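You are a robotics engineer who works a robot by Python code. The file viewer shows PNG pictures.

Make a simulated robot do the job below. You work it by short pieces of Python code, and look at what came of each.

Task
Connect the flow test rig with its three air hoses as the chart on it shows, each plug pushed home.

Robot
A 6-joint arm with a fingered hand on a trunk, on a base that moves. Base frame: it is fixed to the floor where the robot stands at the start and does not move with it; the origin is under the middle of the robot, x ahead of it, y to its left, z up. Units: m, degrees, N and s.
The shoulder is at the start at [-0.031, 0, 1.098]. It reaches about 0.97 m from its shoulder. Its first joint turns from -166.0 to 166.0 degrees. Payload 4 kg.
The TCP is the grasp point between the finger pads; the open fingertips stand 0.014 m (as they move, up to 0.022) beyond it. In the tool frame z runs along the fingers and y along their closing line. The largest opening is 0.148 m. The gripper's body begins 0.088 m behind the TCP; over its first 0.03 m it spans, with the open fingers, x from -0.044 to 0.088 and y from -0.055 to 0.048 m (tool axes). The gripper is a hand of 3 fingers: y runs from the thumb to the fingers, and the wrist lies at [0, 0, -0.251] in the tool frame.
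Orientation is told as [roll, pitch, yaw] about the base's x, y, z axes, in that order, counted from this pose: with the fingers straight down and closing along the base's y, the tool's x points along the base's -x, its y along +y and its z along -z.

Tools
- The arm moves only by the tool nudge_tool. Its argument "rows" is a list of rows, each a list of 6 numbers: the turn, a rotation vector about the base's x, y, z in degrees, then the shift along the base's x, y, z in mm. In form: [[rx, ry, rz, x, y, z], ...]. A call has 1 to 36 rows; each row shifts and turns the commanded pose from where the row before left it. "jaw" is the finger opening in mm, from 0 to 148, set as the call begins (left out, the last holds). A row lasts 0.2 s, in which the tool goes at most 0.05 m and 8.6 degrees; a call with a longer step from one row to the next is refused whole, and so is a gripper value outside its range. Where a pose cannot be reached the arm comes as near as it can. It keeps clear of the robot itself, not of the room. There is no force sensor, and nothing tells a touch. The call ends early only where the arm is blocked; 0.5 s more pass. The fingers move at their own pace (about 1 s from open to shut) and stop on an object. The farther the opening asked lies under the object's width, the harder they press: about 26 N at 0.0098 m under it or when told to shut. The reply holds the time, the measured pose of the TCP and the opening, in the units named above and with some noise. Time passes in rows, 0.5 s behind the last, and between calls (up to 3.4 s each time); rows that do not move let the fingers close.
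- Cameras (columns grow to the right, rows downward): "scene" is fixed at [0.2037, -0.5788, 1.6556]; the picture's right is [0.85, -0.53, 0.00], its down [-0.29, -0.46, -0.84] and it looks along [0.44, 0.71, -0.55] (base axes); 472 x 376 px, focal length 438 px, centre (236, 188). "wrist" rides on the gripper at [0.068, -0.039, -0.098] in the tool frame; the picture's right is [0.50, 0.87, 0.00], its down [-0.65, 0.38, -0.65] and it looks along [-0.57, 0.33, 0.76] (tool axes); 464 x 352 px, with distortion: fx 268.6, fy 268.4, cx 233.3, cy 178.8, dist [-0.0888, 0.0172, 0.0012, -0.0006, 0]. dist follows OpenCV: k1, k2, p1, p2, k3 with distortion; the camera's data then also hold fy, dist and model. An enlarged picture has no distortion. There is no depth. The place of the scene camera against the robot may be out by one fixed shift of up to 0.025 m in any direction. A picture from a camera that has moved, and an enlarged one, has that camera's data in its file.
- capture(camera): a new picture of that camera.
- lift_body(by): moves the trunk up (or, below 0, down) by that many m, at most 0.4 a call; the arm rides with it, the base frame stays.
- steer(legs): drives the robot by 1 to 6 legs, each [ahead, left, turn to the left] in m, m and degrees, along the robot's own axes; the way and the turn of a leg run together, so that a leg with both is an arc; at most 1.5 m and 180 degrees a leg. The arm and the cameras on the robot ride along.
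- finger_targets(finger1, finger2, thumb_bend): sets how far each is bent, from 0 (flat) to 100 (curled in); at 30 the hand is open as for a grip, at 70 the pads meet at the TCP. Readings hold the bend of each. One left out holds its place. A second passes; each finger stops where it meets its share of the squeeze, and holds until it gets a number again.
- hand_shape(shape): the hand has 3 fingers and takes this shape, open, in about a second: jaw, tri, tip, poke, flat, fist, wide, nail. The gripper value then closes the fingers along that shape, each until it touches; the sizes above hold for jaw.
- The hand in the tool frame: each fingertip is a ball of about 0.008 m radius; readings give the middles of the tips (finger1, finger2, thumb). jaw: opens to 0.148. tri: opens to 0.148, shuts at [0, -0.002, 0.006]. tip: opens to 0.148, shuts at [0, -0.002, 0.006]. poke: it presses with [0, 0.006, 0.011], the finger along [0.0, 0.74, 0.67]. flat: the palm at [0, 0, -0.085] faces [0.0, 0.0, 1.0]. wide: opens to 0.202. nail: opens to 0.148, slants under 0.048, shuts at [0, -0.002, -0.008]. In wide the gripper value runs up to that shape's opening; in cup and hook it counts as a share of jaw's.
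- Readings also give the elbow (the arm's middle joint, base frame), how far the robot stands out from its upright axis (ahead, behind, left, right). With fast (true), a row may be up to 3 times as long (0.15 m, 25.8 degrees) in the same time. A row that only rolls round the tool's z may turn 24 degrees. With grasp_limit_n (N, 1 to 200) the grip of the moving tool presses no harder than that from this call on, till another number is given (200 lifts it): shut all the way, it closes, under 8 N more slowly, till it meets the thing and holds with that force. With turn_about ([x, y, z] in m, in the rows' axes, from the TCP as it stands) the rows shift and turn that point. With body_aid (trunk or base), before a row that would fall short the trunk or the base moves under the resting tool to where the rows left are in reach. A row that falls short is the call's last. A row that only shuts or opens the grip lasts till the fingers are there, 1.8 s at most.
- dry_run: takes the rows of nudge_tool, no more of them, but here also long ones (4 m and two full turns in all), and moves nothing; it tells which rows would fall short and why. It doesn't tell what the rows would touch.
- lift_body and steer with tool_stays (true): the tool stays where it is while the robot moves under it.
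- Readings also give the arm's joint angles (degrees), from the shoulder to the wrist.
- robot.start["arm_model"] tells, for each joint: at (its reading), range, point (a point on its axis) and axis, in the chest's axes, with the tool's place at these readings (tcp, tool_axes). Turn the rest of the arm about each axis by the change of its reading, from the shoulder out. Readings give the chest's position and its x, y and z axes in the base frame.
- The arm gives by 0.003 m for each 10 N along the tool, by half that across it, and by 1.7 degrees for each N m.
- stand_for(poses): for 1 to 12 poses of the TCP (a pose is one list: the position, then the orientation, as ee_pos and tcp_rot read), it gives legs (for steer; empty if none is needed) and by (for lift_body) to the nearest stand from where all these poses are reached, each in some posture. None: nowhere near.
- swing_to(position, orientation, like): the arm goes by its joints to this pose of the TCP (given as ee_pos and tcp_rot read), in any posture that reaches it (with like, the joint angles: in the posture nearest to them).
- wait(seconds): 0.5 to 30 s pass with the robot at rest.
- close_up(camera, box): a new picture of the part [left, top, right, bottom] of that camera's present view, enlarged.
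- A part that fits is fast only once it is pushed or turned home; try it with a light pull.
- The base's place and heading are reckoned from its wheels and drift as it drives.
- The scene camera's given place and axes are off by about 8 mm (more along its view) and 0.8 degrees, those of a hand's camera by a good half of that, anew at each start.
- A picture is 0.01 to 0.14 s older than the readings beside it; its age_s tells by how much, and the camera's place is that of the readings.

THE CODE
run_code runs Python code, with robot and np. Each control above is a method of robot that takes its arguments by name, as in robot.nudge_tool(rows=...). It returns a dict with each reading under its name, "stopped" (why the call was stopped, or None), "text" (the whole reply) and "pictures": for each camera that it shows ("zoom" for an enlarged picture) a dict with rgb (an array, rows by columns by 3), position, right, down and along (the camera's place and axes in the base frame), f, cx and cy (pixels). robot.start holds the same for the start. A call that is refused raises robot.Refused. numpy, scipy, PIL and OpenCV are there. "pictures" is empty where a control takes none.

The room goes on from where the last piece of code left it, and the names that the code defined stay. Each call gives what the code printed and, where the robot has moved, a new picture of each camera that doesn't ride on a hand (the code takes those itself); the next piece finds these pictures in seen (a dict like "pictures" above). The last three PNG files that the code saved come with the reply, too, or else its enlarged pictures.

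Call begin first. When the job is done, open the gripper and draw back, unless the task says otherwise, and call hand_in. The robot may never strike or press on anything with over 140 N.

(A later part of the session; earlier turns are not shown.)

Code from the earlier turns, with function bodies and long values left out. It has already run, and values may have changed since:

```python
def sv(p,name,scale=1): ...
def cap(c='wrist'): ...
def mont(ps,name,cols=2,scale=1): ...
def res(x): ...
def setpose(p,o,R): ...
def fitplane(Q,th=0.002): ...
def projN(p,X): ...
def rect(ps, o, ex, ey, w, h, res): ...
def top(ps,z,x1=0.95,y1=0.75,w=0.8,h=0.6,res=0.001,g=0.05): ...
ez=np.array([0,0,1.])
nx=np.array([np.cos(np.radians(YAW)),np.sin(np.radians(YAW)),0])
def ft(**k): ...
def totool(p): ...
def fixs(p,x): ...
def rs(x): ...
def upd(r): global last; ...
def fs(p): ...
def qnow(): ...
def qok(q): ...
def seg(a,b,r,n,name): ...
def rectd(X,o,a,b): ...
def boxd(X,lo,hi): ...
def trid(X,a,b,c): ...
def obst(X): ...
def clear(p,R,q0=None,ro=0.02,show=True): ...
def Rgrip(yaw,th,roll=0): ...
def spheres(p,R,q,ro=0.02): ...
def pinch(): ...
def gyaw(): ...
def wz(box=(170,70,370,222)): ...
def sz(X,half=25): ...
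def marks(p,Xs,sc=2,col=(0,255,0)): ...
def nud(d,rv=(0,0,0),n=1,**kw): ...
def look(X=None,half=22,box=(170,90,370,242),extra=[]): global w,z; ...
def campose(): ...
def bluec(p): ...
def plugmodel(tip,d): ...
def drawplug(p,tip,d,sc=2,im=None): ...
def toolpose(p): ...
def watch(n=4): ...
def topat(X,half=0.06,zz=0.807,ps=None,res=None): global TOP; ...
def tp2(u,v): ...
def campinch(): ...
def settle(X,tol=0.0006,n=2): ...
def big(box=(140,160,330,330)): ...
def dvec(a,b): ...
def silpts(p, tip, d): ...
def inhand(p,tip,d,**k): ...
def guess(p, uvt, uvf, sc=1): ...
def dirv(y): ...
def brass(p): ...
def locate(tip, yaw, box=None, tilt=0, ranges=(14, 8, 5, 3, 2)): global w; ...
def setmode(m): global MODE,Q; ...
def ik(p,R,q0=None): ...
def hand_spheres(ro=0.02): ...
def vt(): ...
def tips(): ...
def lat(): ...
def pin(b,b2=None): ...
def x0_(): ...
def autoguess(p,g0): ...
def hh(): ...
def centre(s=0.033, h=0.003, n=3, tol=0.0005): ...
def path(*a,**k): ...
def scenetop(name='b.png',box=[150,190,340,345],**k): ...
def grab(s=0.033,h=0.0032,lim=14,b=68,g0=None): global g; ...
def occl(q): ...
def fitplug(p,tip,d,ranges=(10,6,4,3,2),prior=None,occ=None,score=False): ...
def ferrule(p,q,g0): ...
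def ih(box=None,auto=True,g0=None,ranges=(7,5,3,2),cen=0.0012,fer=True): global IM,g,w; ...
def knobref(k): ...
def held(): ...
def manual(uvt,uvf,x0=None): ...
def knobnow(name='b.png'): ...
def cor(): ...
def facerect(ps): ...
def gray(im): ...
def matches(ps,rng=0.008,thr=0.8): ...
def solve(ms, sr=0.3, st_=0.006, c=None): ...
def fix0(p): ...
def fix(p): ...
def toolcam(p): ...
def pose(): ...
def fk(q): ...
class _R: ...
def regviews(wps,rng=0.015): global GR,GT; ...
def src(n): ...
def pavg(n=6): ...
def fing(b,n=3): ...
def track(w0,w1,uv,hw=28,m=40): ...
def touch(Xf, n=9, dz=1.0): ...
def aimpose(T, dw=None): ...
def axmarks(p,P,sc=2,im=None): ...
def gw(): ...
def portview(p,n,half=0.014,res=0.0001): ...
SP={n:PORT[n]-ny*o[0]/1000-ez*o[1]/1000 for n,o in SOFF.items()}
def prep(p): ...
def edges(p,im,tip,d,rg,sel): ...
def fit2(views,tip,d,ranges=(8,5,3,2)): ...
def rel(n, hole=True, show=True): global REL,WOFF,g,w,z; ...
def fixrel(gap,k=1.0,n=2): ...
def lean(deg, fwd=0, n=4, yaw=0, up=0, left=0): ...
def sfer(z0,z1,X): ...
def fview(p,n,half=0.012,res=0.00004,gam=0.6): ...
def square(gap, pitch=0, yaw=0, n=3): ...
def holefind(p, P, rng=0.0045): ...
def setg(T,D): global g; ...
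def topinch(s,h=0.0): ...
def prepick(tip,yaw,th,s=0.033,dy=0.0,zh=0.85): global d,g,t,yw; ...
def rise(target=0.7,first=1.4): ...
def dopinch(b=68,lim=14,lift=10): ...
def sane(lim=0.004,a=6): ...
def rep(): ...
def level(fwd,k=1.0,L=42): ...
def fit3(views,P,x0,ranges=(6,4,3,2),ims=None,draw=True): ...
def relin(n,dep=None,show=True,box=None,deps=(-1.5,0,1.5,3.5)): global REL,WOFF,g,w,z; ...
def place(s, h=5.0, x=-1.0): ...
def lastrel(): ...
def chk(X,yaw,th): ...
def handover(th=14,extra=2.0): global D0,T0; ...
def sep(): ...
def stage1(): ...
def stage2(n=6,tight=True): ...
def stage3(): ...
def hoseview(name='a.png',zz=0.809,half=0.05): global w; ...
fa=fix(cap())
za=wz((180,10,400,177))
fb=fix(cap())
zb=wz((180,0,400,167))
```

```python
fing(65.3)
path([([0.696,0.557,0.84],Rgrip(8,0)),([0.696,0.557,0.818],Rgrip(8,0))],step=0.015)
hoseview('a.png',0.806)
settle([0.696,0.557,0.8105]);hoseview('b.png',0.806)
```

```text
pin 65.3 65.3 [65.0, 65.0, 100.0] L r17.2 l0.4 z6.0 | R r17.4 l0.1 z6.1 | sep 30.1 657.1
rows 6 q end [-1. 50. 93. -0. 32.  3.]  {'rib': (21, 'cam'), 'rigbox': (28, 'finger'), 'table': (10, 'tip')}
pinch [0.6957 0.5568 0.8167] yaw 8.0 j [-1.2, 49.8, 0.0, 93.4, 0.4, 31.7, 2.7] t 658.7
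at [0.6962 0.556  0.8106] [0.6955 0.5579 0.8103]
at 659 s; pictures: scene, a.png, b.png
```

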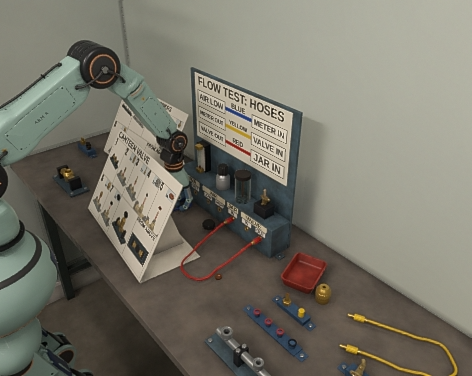

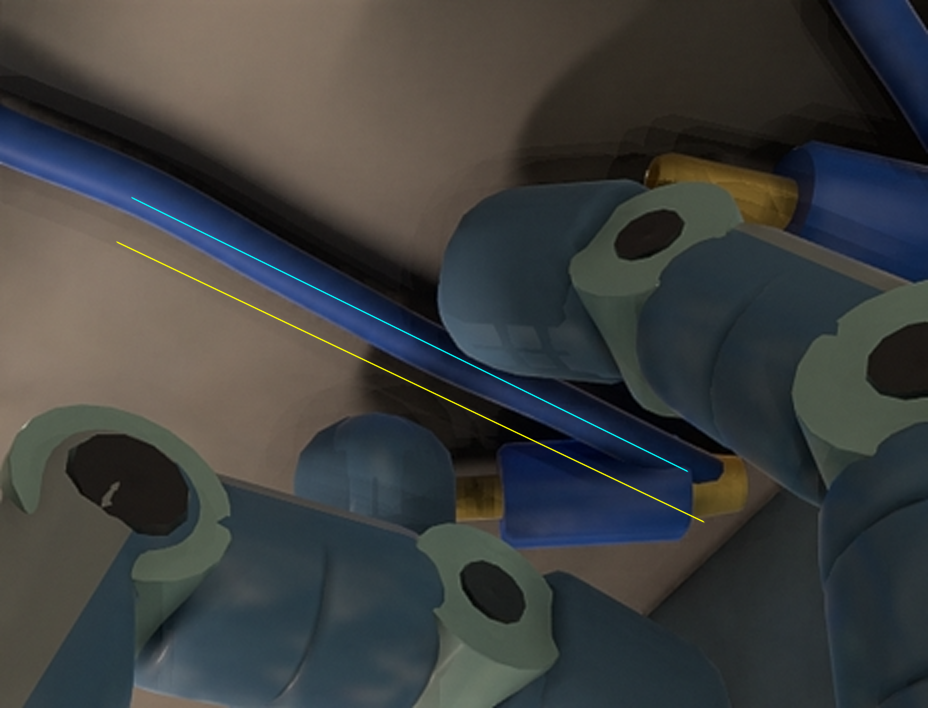

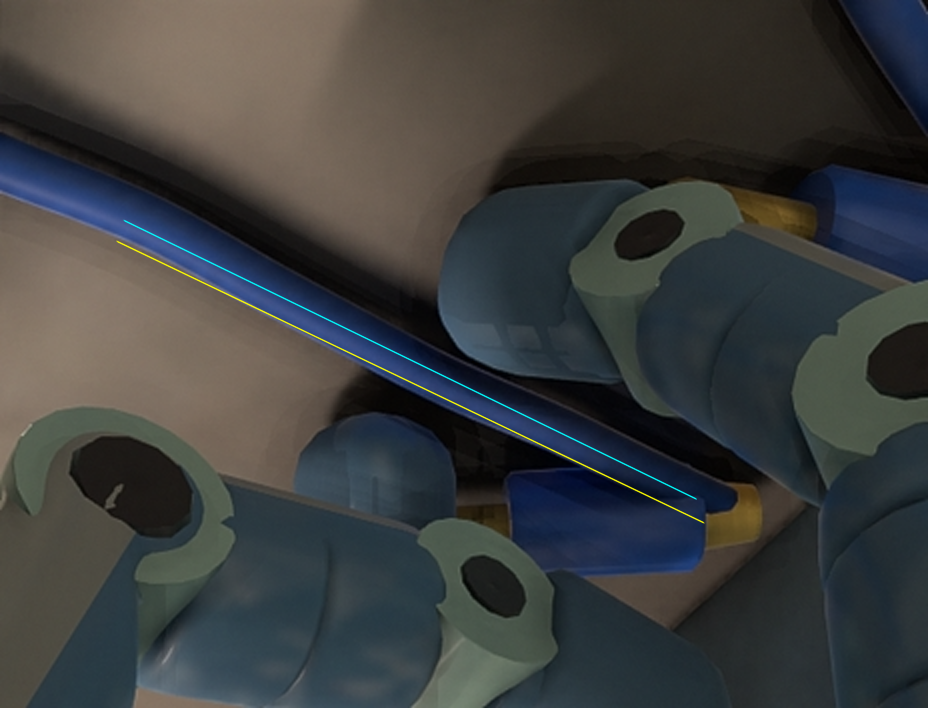

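```python
nud([0,0,-0.5]);pin(67.5);pin(69.3)
path([([0.670,0.555,0.8125],Rgrip(8,-1))],step=0.005);print(lat())
sv(fix(cap()),'a.png',2);sv(cor(),'b.png',2)
```

```text
pin 67.5 67.5 [67.0, 67.0, 100.0] L r14.2 l-0.2 z5.9 | R r14.2 l-0.7 z5.8 | sep 24.8 660.5
pin 69.3 69.3 [68.0, 68.0, 100.0] L r12.1 l0.8 z5.5 | R r10.1 l0.3 z6.5 | sep 19.5 661.8
rows 6 q end [-2. 49. 98.  0. 29.  3.]  {'card': (26, 'fore'), 'rib': (-2, 'cam'), 'table': (4, 'tip')}
NOT RUN
Traceback (most recent call last):
  File "code169", line 3, in <module>
    path([([0.670,0.555,0.8125],Rgrip(8,-1))],step=0.005);print(lat())
    ~~~~^^^^^^^^^^^^^^^^^^^^^^^^^^^^^^^^^^^^^^^^^^^^^^^^^
  File "code64", line 4, in path
    if r is None: raise RuntimeError('path refused by my check')
                  ^^^^^^^^^^^^^^^^^^^^^^^^^^^^^^^^^^^^^^^^^^^^^^
RuntimeError: path refused by my check
at 662 s; pictures: scene
```

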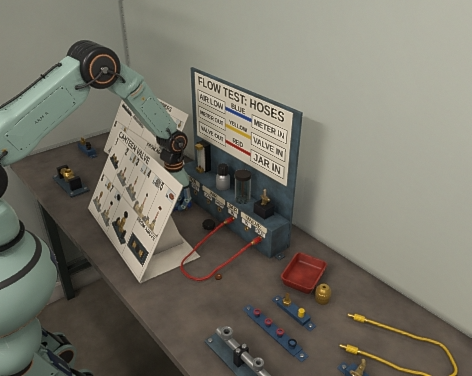

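```python
for X in ([0.67,0.555,0.8125],[0.645,0.552,0.8125]):
    for yw_,th in ((8,-8),(8,-15),(-5,-8),(-5,-14),(-15,-8)): chk(X,yw_,th)
```

```text
(array([0.67 , 0.555, 0.812]), 8, -8) q [-1. 52. 90.  1. 41.  3.] ok {'card': (43, 'fore'), 'rib': (12, 'cam'), 'rigbox': (39, 'palm'), 'shelf': (48, 'neck'), 'table': (5, 'tip')}
(array([0.67 , 0.555, 0.812]), 8, -15) q [-1. 56. 82.  1. 52.  2.] ok {'rib': (27, 'cam'), 'rigbox': (24, 'palm'), 'shelf': (21, 'neck'), 'table': (5, 'tip')}
(array([0.67 , 0.555, 0.812]), -5, -8) q [-1. 52. 91.  3. 41. 13.] ok {'card': (43, 'fore'), 'rib': (28, 'cam'), 'rigbox': (39, 'palm'), 'shelf': (49, 'palm'), 'table': (5, 'tip')}
(array([0.67 , 0.555, 0.812]), -5, -14) q [-0. 55. 84.  5. 50. 11.] ok {'card': (59, 'fore'), 'rib': (41, 'cam'), 'rigbox': (27, 'palm'), 'shelf': (26, 'neck'), 'table': (5, 'tip')}
(array([0.67 , 0.555, 0.812]), -15, -8) q [-0. 51. 91.  5. 40. 21.] ok {'card': (43, 'fore'), 'rib': (42, 'cam'), 'rigbox': (35, 'finger'), 'shelf': (49, 'palm'), 'table': (5, 'tip')}
(array([0.645, 0.552, 0.812]), 8, -8) q [-2. 49. 96.  1. 37.  3.] ok {'card': (29, 'fore'), 'rib': (-10, 'cam'), 'table': (5, 'tip')}
(array([0.645, 0.552, 0.812]), 8, -15) q [-1. 53. 89.  1. 48.  2.] ok {'card': (45, 'fore'), 'rib': (3, 'cam'), 'rigbox': (47, 'palm'), 'shelf': (43, 'wrist'), 'table': (5, 'tip')}
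(array([0.645, 0.552, 0.812]), -5, -8) q [-1. 49. 97.  4. 37. 13.] ok {'card': (29, 'fore'), 'rib': (3, 'cam'), 'table': (5, 'tip')}
(array([0.645, 0.552, 0.812]), -5, -14) q [-0. 52. 90.  5. 46. 11.] ok {'card': (42, 'fore'), 'rib': (17, 'cam'), 'rigbox': (50, 'palm'), 'shelf': (49, 'wrist'), 'table': (5, 'tip')}
(array([0.645, 0.552, 0.812]), -15, -8) q [-0. 49. 97.  6. 36. 20.] ok {'card': (28, 'fore'), 'rib': (17, 'cam'), 'table': (5, 'tip')}
at 662 s; pictures: none, as the robot has not moved
```

```python
path([([0.670,0.556,0.8125],Rgrip(6,-8))],step=0.004,astep=2);print(lat())
sv(fix(cap()),'a.png',2);sv(cor(),'b.png',2)
```

```text
rows 7 q end [-1. 52. 90.  1. 41.  4.]  {'card': (40, 'fore'), 'rib': (14, 'cam'), 'rigbox': (35, 'palm'), 'table': (4, 'tip')}
pinch [0.6701 0.5537 0.8115] yaw 6.3 j [-1.3, 51.4, 0.0, 90.7, 0.9, 40.7, 4.2] t 663.7
L r12.1 l0.8 z5.5 | R r10.1 l0.3 z6.5 | sep 19.5
at 664 s; pictures: scene, a.png, b.png
```

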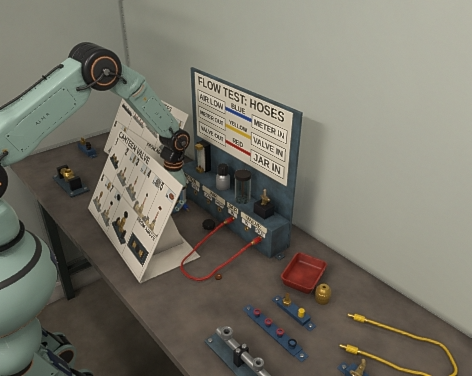

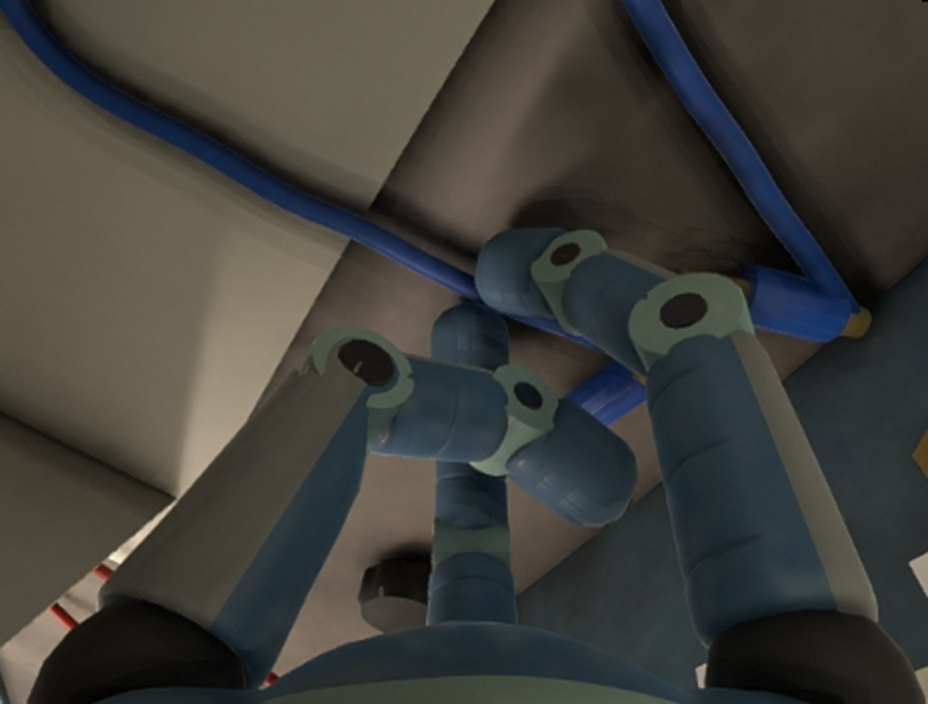

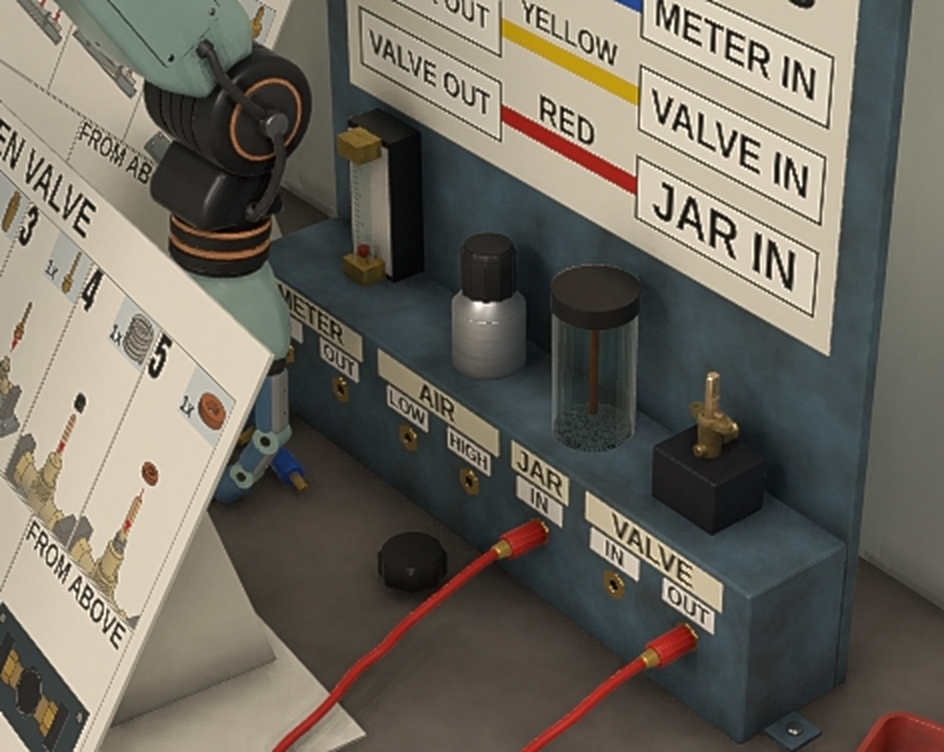

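```python
path([([0.641,0.554,0.8135],Rgrip(-5,-14))],step=0.004,astep=2);print(lat())
sv(fix(cap()),'a.png',2);sv(cor(),'b.png',2)
zz=sz([0.70,0.54,0.807],22);sv({'rgb':top([zz],0.807,x1=0.78,y1=0.60,w=0.14,h=0.14,res=0.0002,g=0.02)},'c.png')
```

```text
rows 8 q end [-0. 52. 91.  5. 46. 11.]  {'rib': (13, 'cam'), 'table': (5, 'tip')}
pinch [0.6421 0.556  0.8149] yaw -5.4 j [-0.5, 51.3, 0.0, 91.5, 5.5, 45.9, 11.5] t 665.8
L r12.1 l0.8 z5.5 | R r10.1 l0.3 z6.5 | sep 19.5
at 666 s; pictures: scene, a.png, b.png, c.png
```

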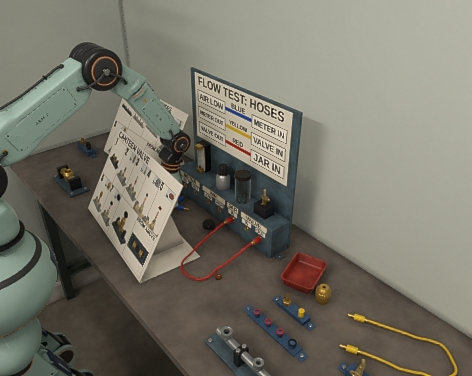

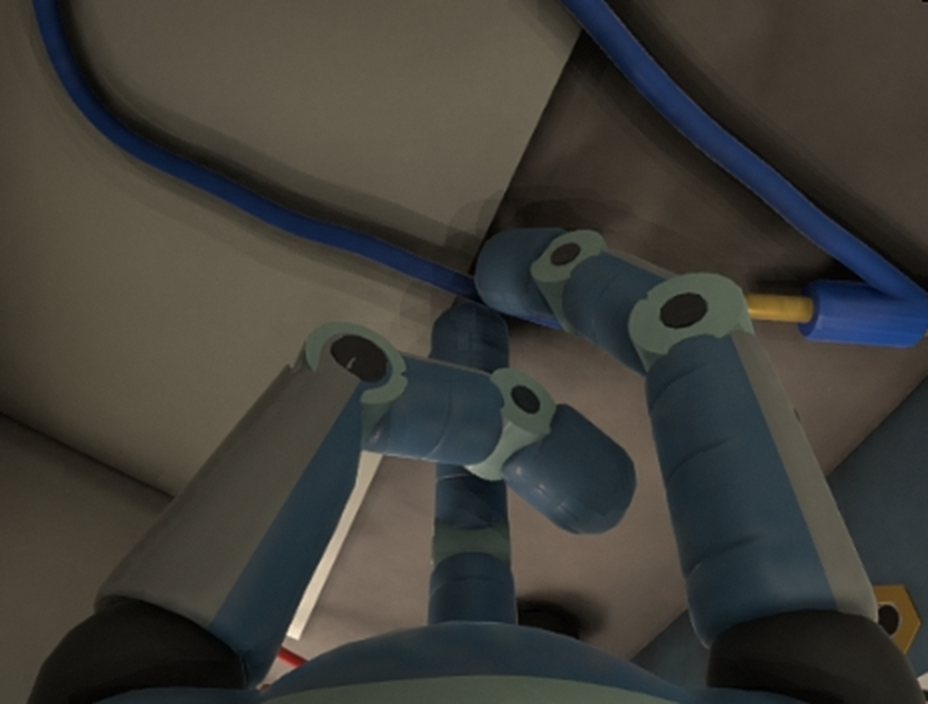

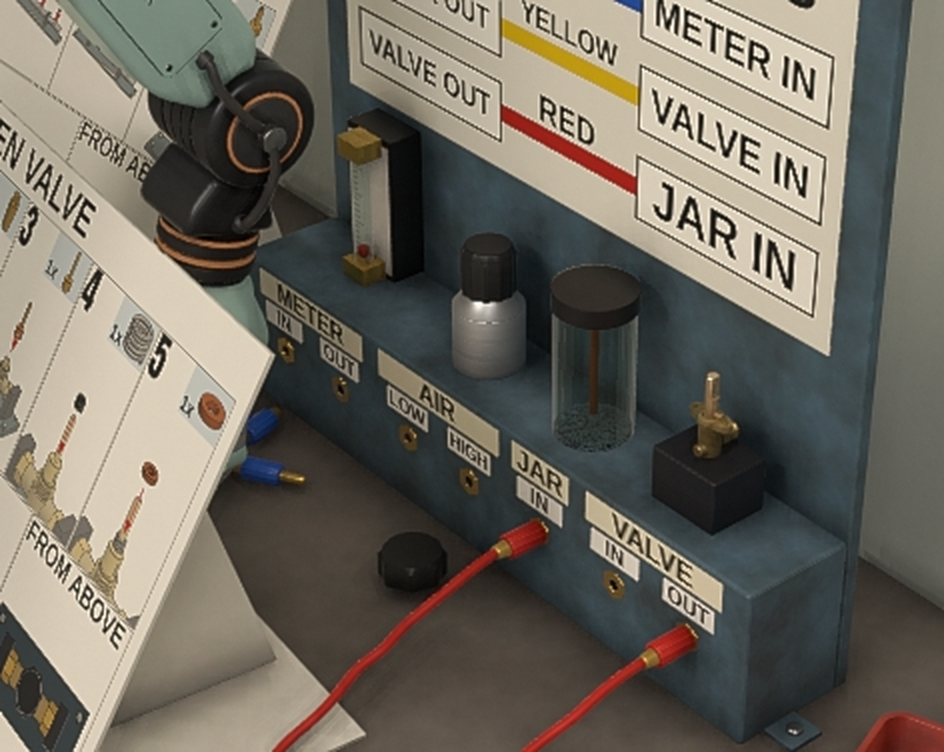

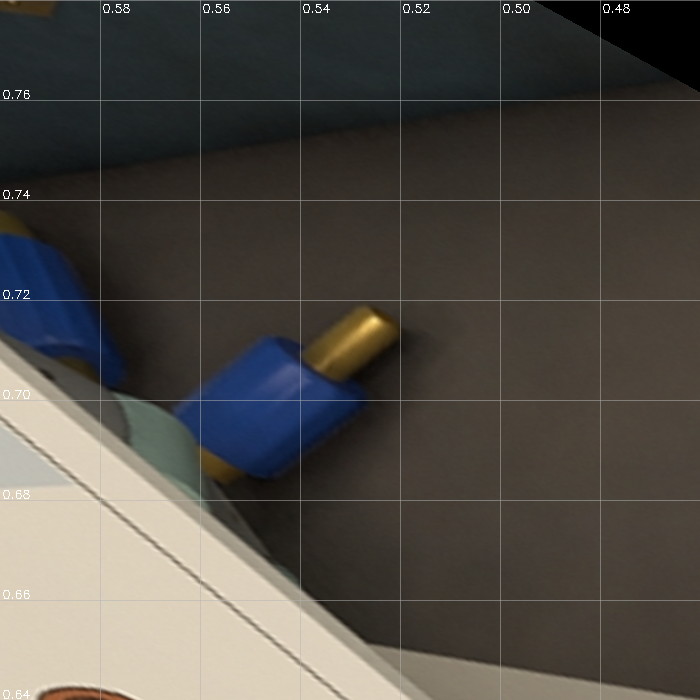

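```python
path([([0.643,0.53,0.8135],Rgrip(-3,-13)),([0.646,0.510,0.8125],Rgrip(3,-10))],step=0.004,astep=2);print(lat())
sv(fix(cap()),'a.png',2);sv(cor(),'b.png',2)
zz=sz([0.70,0.54,0.807],22);sv({'rgb':top([zz],0.807,x1=0.78,y1=0.60,w=0.14,h=0.14,res=0.0002,g=0.02)},'c.png')
```

```text
rows 13 q end [ 3. 50. 96.  2. 40.  2.]  {'card': (33, 'fore'), 'rib': (14, 'cam'), 'table': (5, 'tip')}
pinch [0.6455 0.5096 0.8125] yaw 2.9 j [3.3, 49.4, 0.0, 96.1, 1.8, 39.5, 2.2] t 669.0
L r10.2 l0.6 z5.7 | R r10.1 l0.3 z6.5 | sep 17.7
at 669 s; pictures: scene, a.png, b.png, c.png
```

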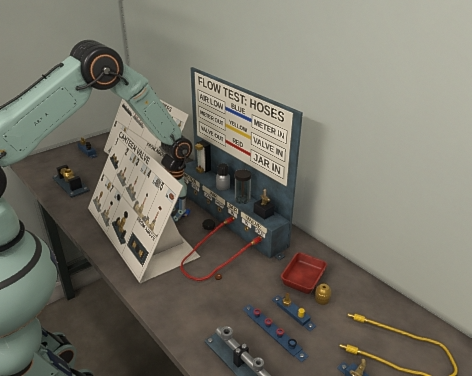

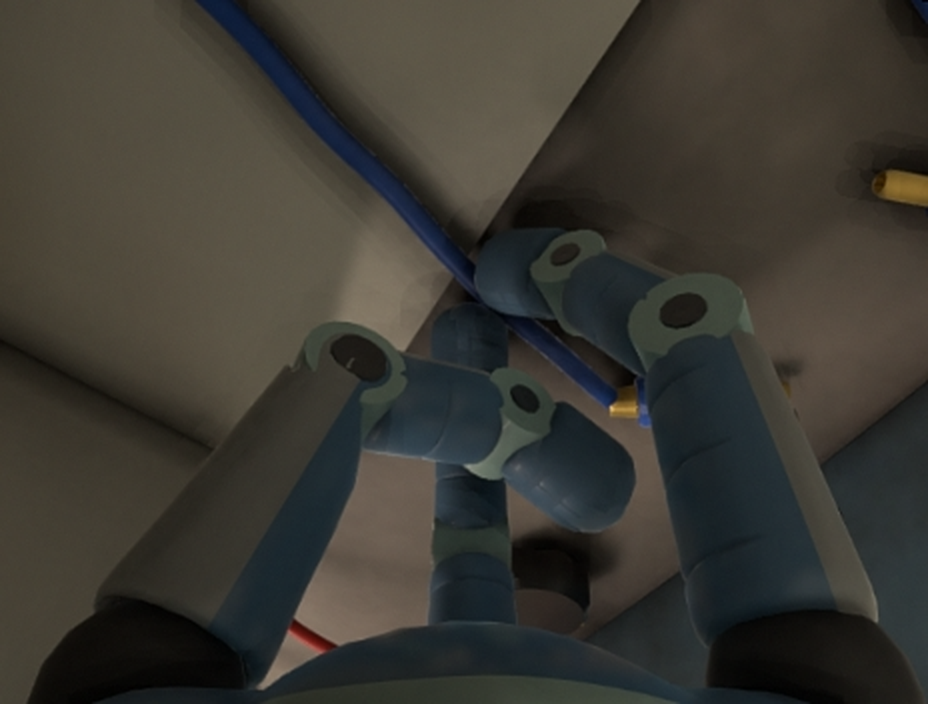

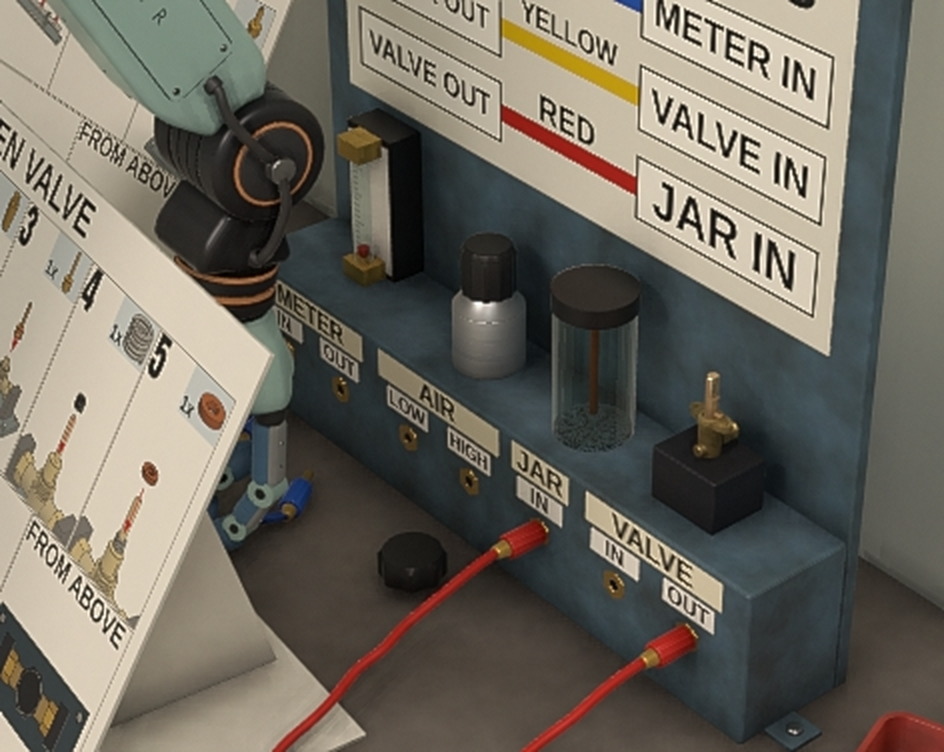

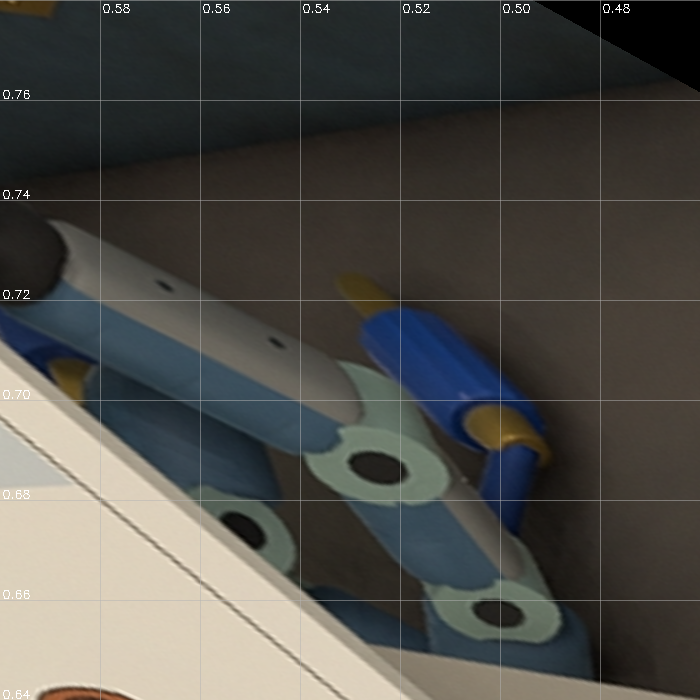

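```python
path([([0.648,0.527,0.8115],Rgrip(0,-10))],step=0.004,astep=2)
zz=sz([0.70,0.54,0.807],22);sv({'rgb':top([zz],0.807,x1=0.78,y1=0.60,w=0.14,h=0.14,res=0.0002,g=0.02)},'b.png')
fing(62)
path([([0.652,0.527,0.835],Rgrip(0,-9)),([0.685,0.53,0.875],Rgrip(5,2))],step=0.015)
fa=fix(cap());za=wz((130,0,380,190));sv(fa,'a.png',2)
sv({'rgb':top([fa,za],0.806,x1=0.78,y1=0.68,w=0.24,h=0.26,res=0.00035,g=0.02)},'c.png')
```

```text
rows 5 q end [ 2. 50. 95.  3. 40.  6.]  {'card': (33, 'fore'), 'rib': (15, 'cam'), 'table': (4, 'tip')}
pinch [0.6464 0.527  0.8116] yaw 0.1 j [1.7, 49.9, 0.0, 95.2, 2.7, 39.9, 6.0] t 670.5
pin 62 62 [62.0, 62.0, 100.0] L r22.6 l1.1 z6.2 | R r22.6 l-0.5 z5.4 | sep 39.9 671.8
rows 6 q end [  1.  41. 100.   0.  32.   4.]  {'rib': (18, 'cam'), 'table': (16, 'tip')}
pinch [0.6845 0.5308 0.8752] yaw 5.0 j [1.2, 40.5, 0.0, 100.7, -0.1, 31.6, 3.7] t 673.4
at 673 s; pictures: scene, b.png, a.png, c.png
```

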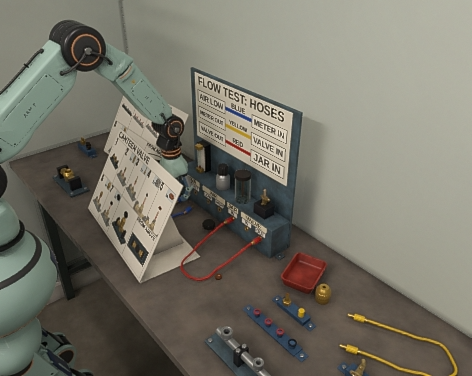

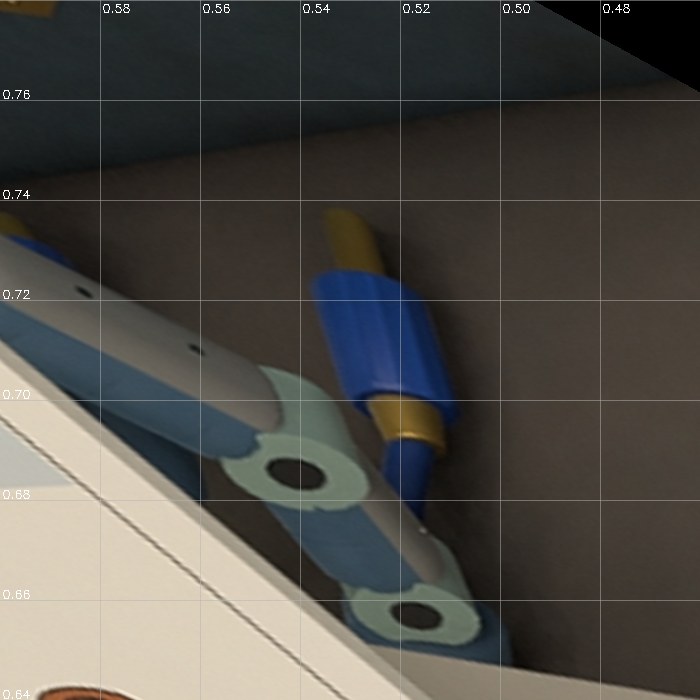

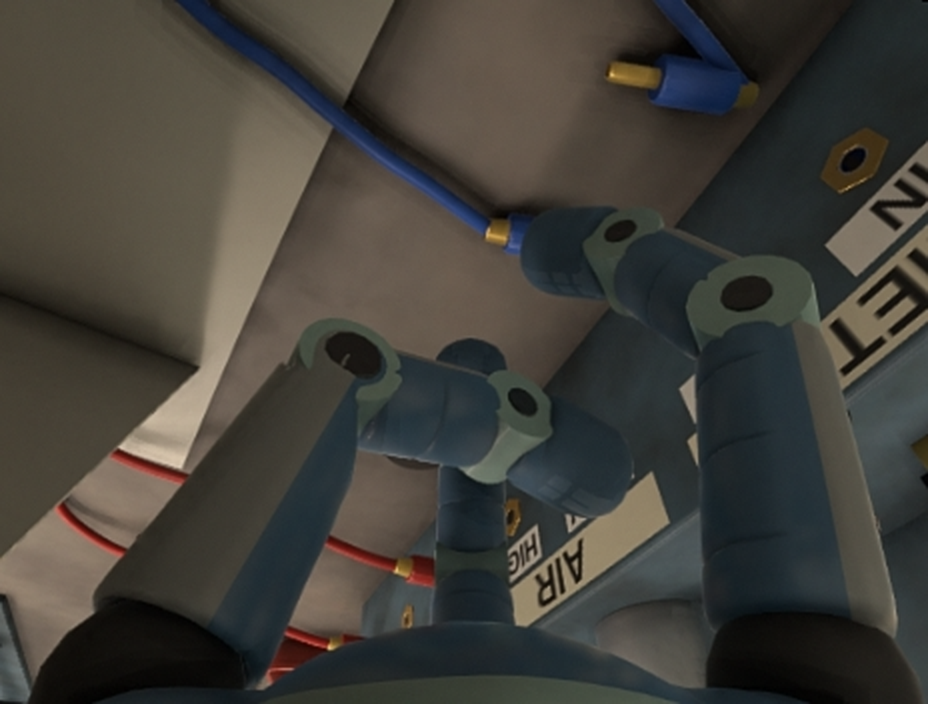

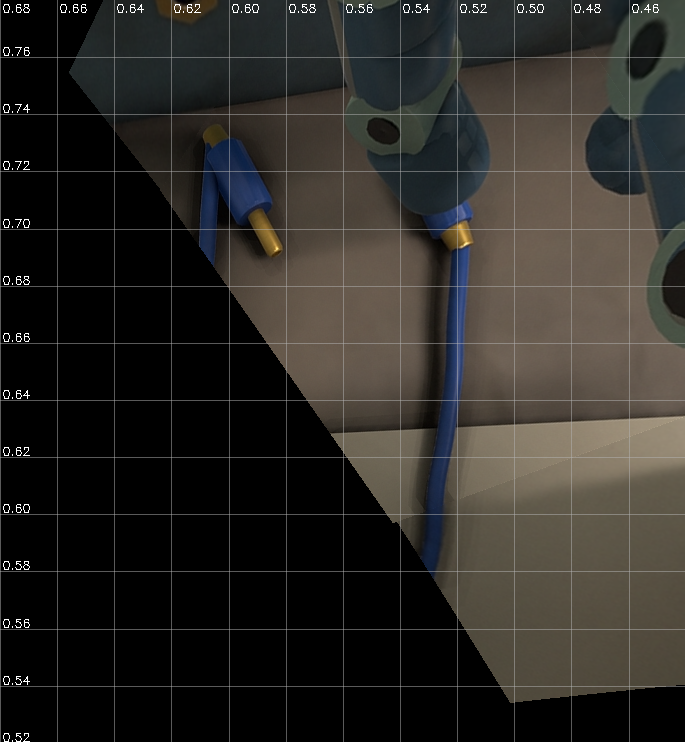

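```python
for th in (6,8,10,12): chk([0.705,0.522,0.81],17,th)
for th in (8,12,16): chk(SP['AL']-0.028*nx,8.7,th)
for th in (8,12,14): chk(SP['AL']-0.045*nx,8.7,th)
```

```text
(array([0.705, 0.522, 0.81 ]), 17, 6) q [  3.  49.  98.   4.  22. -14.] ok {'card': (25, 'fore'), 'rib': (38, 'cam'), 'rigbox': (26, 'finger'), 'shelf': (44, 'finger'), 'table': (3, 'tip')}
(array([0.705, 0.522, 0.81 ]), 17, 8) q [  3.  49. 100.   6.  19. -16.] ok {'card': (20, 'fore'), 'rib': (37, 'cam'), 'rigbox': (28, 'finger'), 'shelf': (46, 'finger'), 'table': (3, 'tip')}
(array([0.705, 0.522, 0.81 ]), 17, 10) q [  3.  48. 102.   8.  15. -18.] ok {'card': (15, 'fore'), 'rib': (36, 'cam'), 'rigbox': (30, 'finger'), 'shelf': (48, 'finger'), 'table': (3, 'tip')}
(array([0.705, 0.522, 0.81 ]), 17, 12) q [  4.  48. 104.  13.  12. -23.] ok {'card': (8, 'wrist'), 'rib': (36, 'cam'), 'rigbox': (31, 'finger'), 'shelf': (49, 'finger'), 'table': (3, 'tip')}
(array([0.74 , 0.476, 0.847]), 8.7, 8) q [  8.  47.  94.   4.  26. -10.] ok {'rigbox': (4, 'thumb'), 'shelf': (22, 'thumb'), 'table': (39, 'tip')}
(array([0.74 , 0.476, 0.847]), 8.7, 12) q [  8.  46.  98.   7.  19. -13.] ok {'card': (47, 'wrist'), 'rigbox': (7, 'thumb'), 'shelf': (25, 'thumb'), 'table': (40, 'tip')}
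(array([0.74 , 0.476, 0.847]), 8.7, 16) q [  8.  45. 102.  12.  13. -18.] ok {'card': (27, 'wrist'), 'rigbox': (10, 'thumb'), 'shelf': (28, 'thumb'), 'table': (40, 'tip')}
(array([0.724, 0.474, 0.847]), 8.7, 8) q [  8.  45.  98.   4.  24. -11.] ok {'card': (50, 'wrist'), 'rigbox': (21, 'thumb'), 'shelf': (39, 'thumb'), 'table': (39, 'tip')}
(array([0.724, 0.474, 0.847]), 8.7, 12) q [  8.  44. 102.   8.  17. -14.] ok {'card': (31, 'wrist'), 'rigbox': (24, 'thumb'), 'shelf': (42, 'thumb'), 'table': (40, 'tip')}
(array([0.724, 0.474, 0.847]), 8.7, 14) q [  8.  44. 104.  11.  14. -17.] ok {'card': (21, 'wrist'), 'rigbox': (26, 'thumb'), 'shelf': (44, 'thumb'), 'table': (40, 'tip')}
at 673 s; pictures: none, as the robot has not moved
```

```python
path([([0.704,0.523,0.865],Rgrip(17,9))])
lost=prepick([0.737,0.532,0.807],17,9.5,s=0.034,dy=1)
sv({'rgb':IM},'a.png');sv(cor(),'b.png',2)
```

```text
rows 3 q end [  3.  41. 103.   5.  22. -15.]  {'card': (35, 'neck'), 'rib': (32, 'cam'), 'rigbox': (30, 'finger')}
pinch [0.704  0.5214 0.8635] yaw 16.7 j [3.2, 41.3, 0.0, 102.8, 4.3, 22.2, -13.8] t 674.4
tip [0.737  0.538  0.8064] yaw 25.2 tilt 0.1 e 20.09
pin 63 63 [63.0, 63.0, 99.0] L r20.7 l0.4 z6.2 | R r20.3 l-1.1 z6.1 | sep 36.2 675.3
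rows 4 q end [  4.  46. 101.  12.  19. -31.]  {'card': (26, 'wrist'), 'rigbox': (21, 'finger'), 'shelf': (39, 'finger'), 'table': (23, 'tip')}
pinch [0.7072 0.5234 0.8305] yaw 26.5 j [4.3, 45.7, 0.0, 101.4, 12.2, 19.5, -31.9] t 676.6
tip [0.7375 0.5376 0.8054] yaw 23.2 tilt -3.8 e 7.88
rows 2 q end [  4.  48. 101.  11.  18. -29.]  {'card': (23, 'fore'), 'rigbox': (21, 'finger'), 'shelf': (39, 'finger'), 'table': (10, 'tip')}
pinch [0.7065 0.5259 0.8178] yaw 24.1 j [3.7, 47.1, 0.0, 101.6, 11.1, 17.3, -28.3] t 677.4
tip [ 0.5 40.4 22.7] yaw 0.3 th 10.7 from tip 33.9 axis-pin [ 0.4 -2.  10.4] score 36
   err [-0.7  0.3 -2.8]
tip [ 0.7 40.6 19.1] yaw 0.1 th 11.0 from tip 33.5 axis-pin [ 0.7 -1.3  6.7] score 43
   err [-0.9  0.4  0.8]
  step 0 moved 1.23 side -0.02 sc 0.99 [0.7047 0.5259 0.8156]
  step 1 moved 0.90 side -0.03 sc 0.99 [0.7046 0.5254 0.8127]
  step 2 moved 0.87 side -0.01 sc 0.99 [0.7043 0.5251 0.8126]
  step 3 moved 0.97 side 0.03 sc 0.99 [0.7046 0.5245 0.8117]
  step 4 moved 0.98 side 0.03 sc 0.99 [0.7044 0.5249 0.8104]
  step 5 moved 0.99 side 0.03 sc 0.99 [0.7063 0.5251 0.8094]
  step 6 moved 0.13 side 0.26 sc 0.99 [0.7063 0.5252 0.8092]
tip [-0.3 42.1 14.2] yaw 0.1 th 10.8 from tip 34.0 axis-pin [-0.4 -0.4  1.8] score 45
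h 1.8 s 33.4 L r20.7 l0.4 z6.2 | R r20.3 l-1.1 z6.1 | sep 36.2
at 682 s; pictures: scene, a.png, b.png
```

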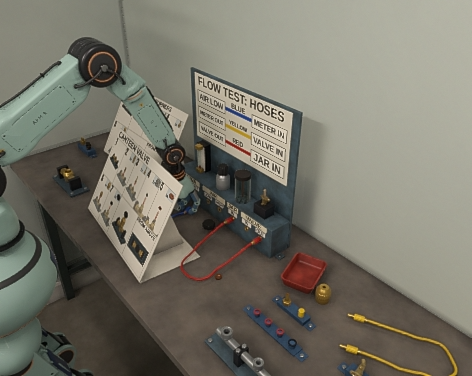

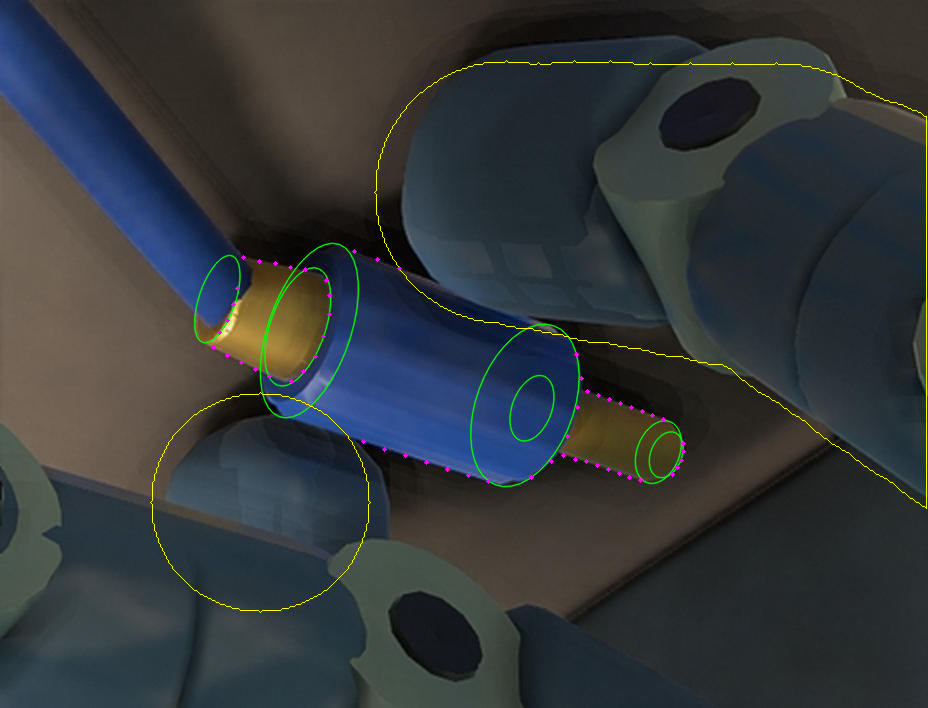

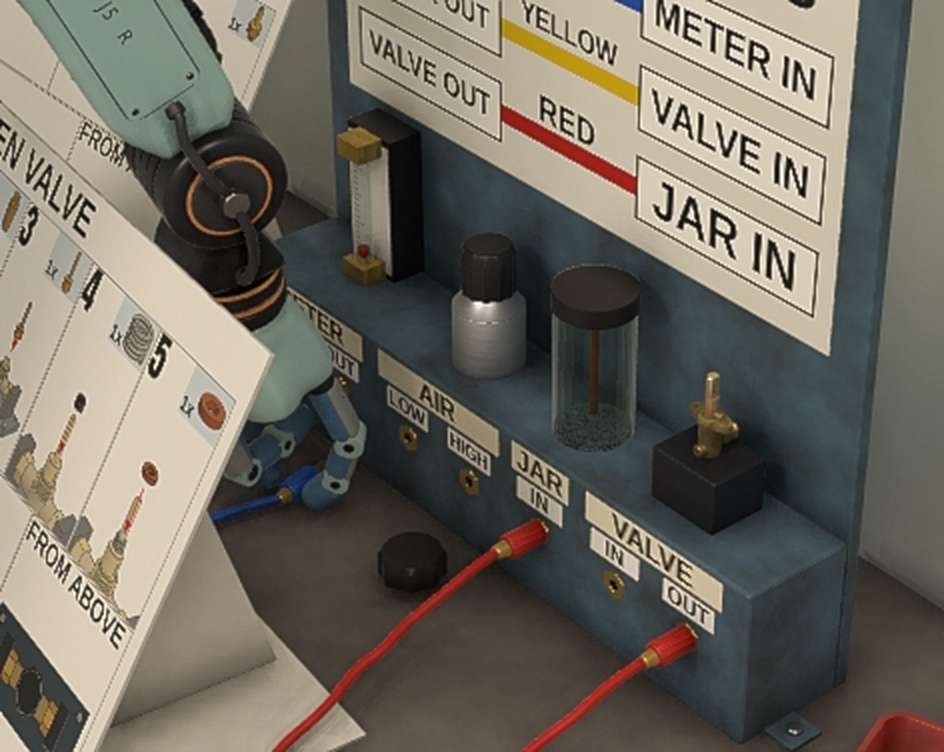

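```python
rise(0.7,1.6);dopinch()
```

```text
risen 0.66
pin 65.5 65.5 [66.0, 65.0, 100.0] L r15.6 l0.6 z4.4 | R r17.2 l0.1 z6.2 | sep 28.7 683.6
tip [ 1.  41.9 15. ] yaw 1.4 th 10.8 from tip 34.0 axis-pin [ 0.2 -0.5  2.6] score 33
    h 3.1 s 35.1
pin 68 68 [66.0, 66.0, 100.0] L r14.1 l0.8 z8.3 | R r15.2 l-2.1 z7.0 | sep 26.8 685.0
   685.5 L r14.7 l0.5 z8.0 | R r13.5 l-1.1 z7.2 | sep 25.2 [66.0, 66.0, 100.0]
tip [ 0.3 41.1 16.4] yaw 0.1 th 9.5 from tip 33.4 axis-pin [ 0.2 -0.8  4.8] score 28
    h 2.9 s 35.8
   686.9 L r14.5 l1.8 z8.2 | R r13.5 l-1.1 z7.2 | sep 25.6 [66.0, 66.0, 100.0]
tip [ 1.7 40.9 16.7] yaw 2.4 th 9.5 from tip 33.3 axis-pin [ 0.4 -0.9  5.2] score 25
    h 3.1 s 36.2 [0.7057 0.525  0.8201]
at 687 s; pictures: scene, a.png
```

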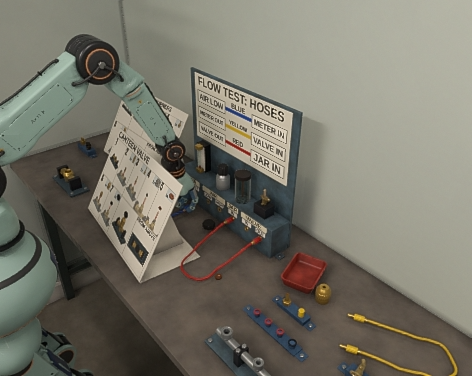

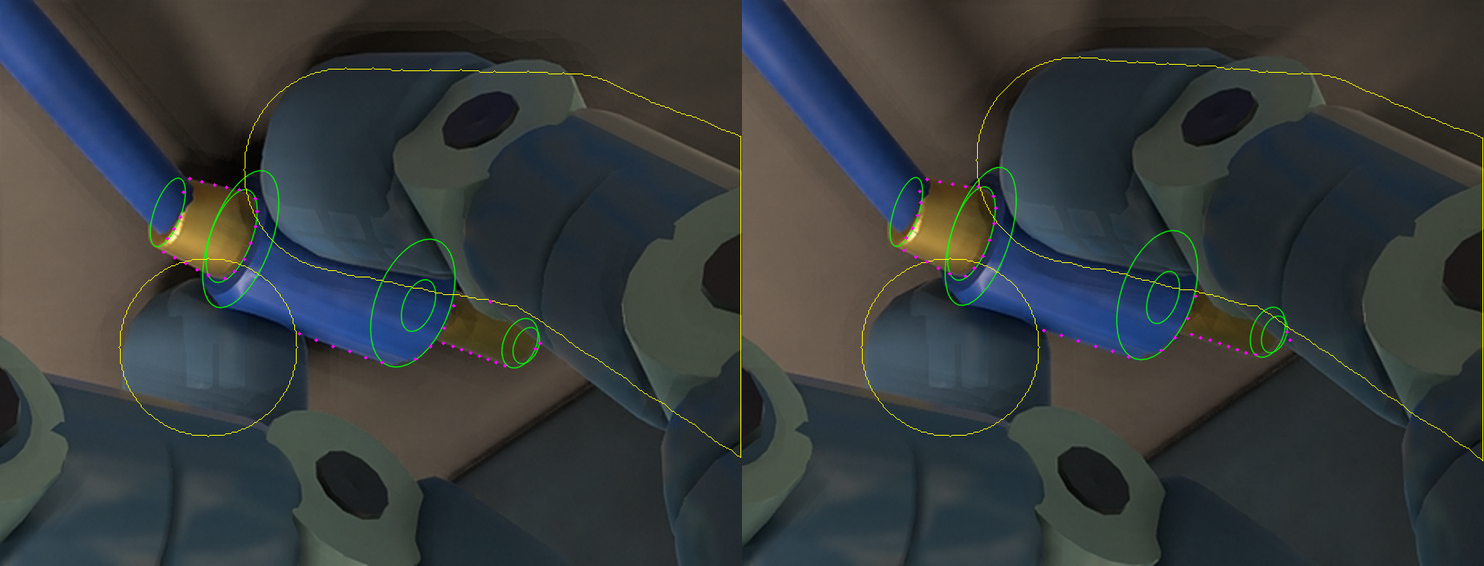

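```python
PN='AL'
path([([0.705,0.52,0.852],Rgrip(18,9.5)),([0.712,0.485,0.853],Rgrip(7,9.5))],step=0.007,astep=3);ih();print(hh(),lat())
X,R,a=aimpose(SP[PN]-0.012*nx,nx+0.035*ez);print(X,a)
path([(X,R)],step=0.006,astep=2);WOFF=np.array([0.0,0.0,-0.0007]);rel(PN);sane(0.005,8)
```

```text
rows 11 q end [  7.  43. 102.   4.  20.  -7.]  {'card': (24, 'wrist'), 'rigbox': (27, 'finger'), 'table': (26, 'tip')}
pinch [0.7119 0.4851 0.8531] yaw 6.7 j [6.7, 43.0, 0.0, 102.1, 3.8, 20.7, -6.7] t 689.5
tip [ 0.7 40.7 17.6] yaw 0.9 th 10.6 from tip 33.2 axis-pin [ 0.2 -1.   5.5] score 29
h 3.2 s 36.1 L r14.5 l1.8 z8.2 | R r13.5 l-1.1 z7.2 | sep 25.6
[0.7232 0.4736 0.8511] [ 7.8581 12.5586]
rows 3 q end [  8.  43. 103.   7.  17. -13.]  {'card': (30, 'wrist'), 'rigbox': (25, 'thumb')}
pinch [0.7247 0.4752 0.8504] yaw 7.7 j [8.1, 43.3, 0.0, 103.0, 7.1, 16.0, -12.3] t 690.6
tip [ 0.9 40.5 17.3] yaw 0.7 th 10.7 from tip 33.0 axis-pin [ 0.5 -1.   5.1] score 28
hole score 1.16 WOFF [-0.5  0.7 -1. ]
REL gap 8.8 left -1.2 up -2.6 yaw 0.5 pitch 3.3 score 46 h 5.1 s 37.1 L r14.5 l1.8 z8.2 | R r13.5 l-1.1 z7.2 | sep 25.6
at 691 s; pictures: scene, a.png, b.png
```

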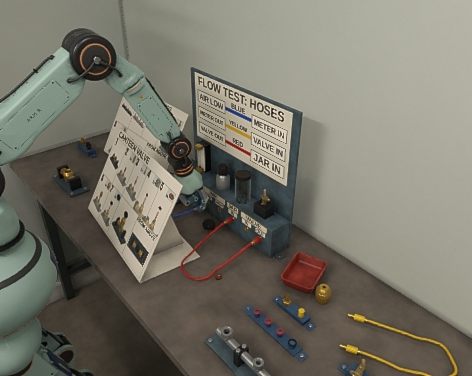

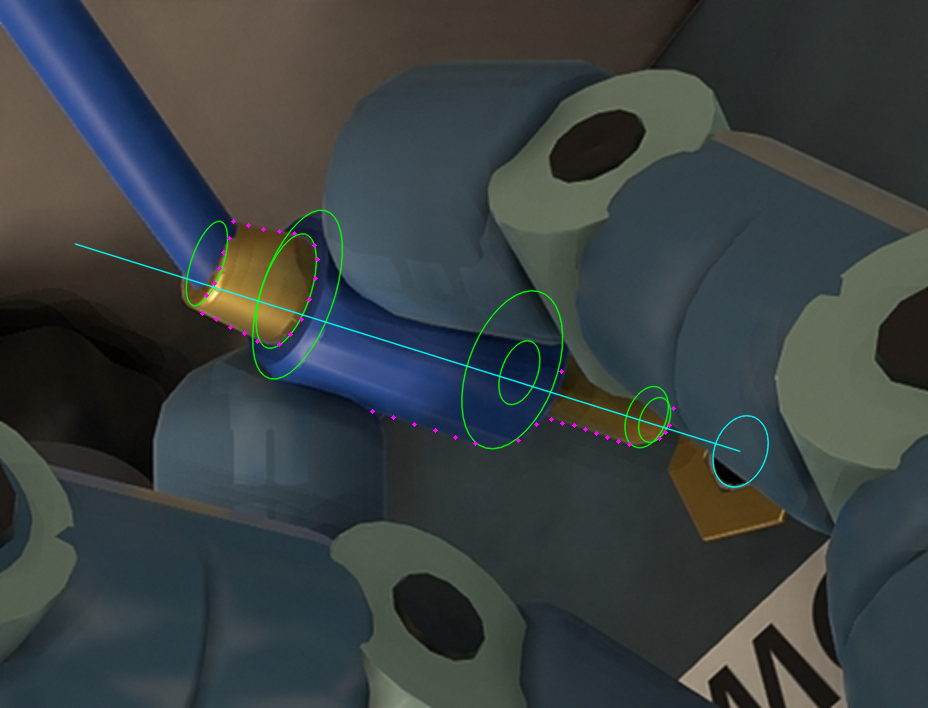

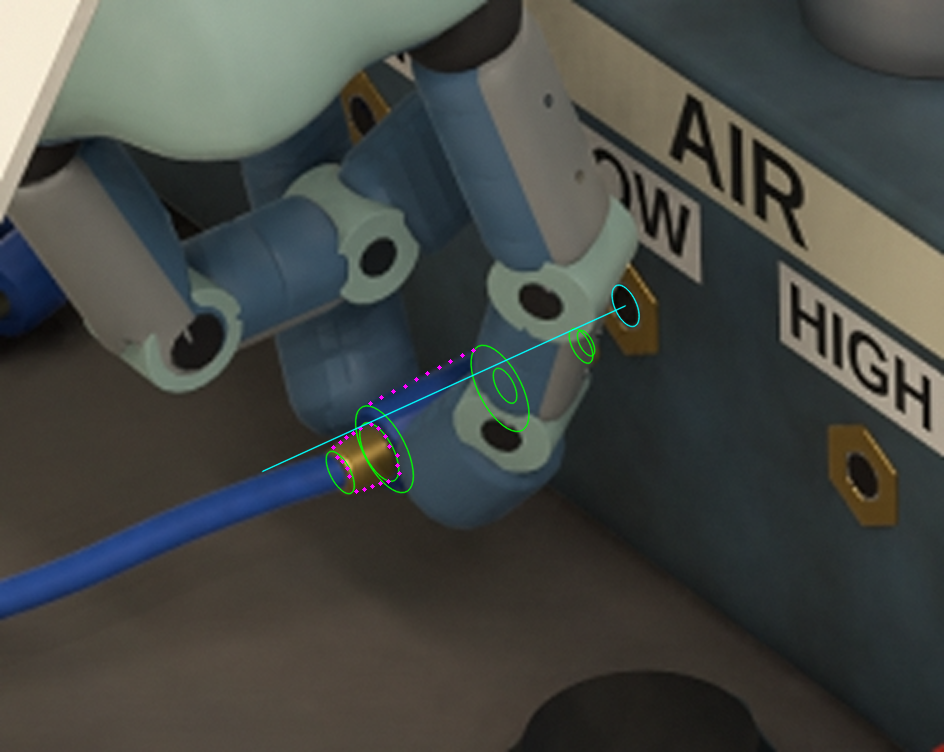

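```python
def enter(pitch=2.0):
    square(0.004,pitch=pitch,n=3);rel(PN,show=False);sane()
    square(0.0012,pitch=pitch,n=2);rel(PN,show=False);sane(0.0015)
    fixrel(-0.0065,n=3);relin(PN,4.0,deps=(-1,0.5,2));lastrel()
enter()
```

```text
tip [ 0.8 40.6 17.4] yaw 0.8 th 10.6 from tip 33.2 axis-pin [ 0.3 -1.   5.4] score 29
hole score 1.07 WOFF [-0.5  0.  -0.6]
REL gap 4.4 left 0.2 up 0.9 yaw 0.2 pitch 2.4 score 46 h 5.6 s 37.4 L r14.5 l1.8 z8.2 | R r13.5 l-1.1 z7.2 | sep 25.6
tip [ 0.8 40.6 17.4] yaw 0.9 th 10.6 from tip 33.1 axis-pin [ 0.3 -1.   5.3] score 29
hole score 1.14 WOFF [ 0.3  0.7 -0.1]
REL gap 0.7 left -0.1 up -0.7 yaw -0.1 pitch 1.3 score 46 h 5.3 s 37.2 L r14.5 l1.8 z8.2 | R r13.5 l-1.1 z7.2 | sep 25.6
IN depth 3.8 yaw -0.4 pitch 1.4 (hex 1.23, score 44) x -1.5 h 5.9 s 37.1 L r14.4 l2.7 z7.4 | R r12.8 l-2.2 z6.4 | sep 26.0 face 29.4
      off left 0.4 up 0.2 ferrule off [ 0.8 -0.8]
at 693 s; pictures: scene, a.png, b.png
```

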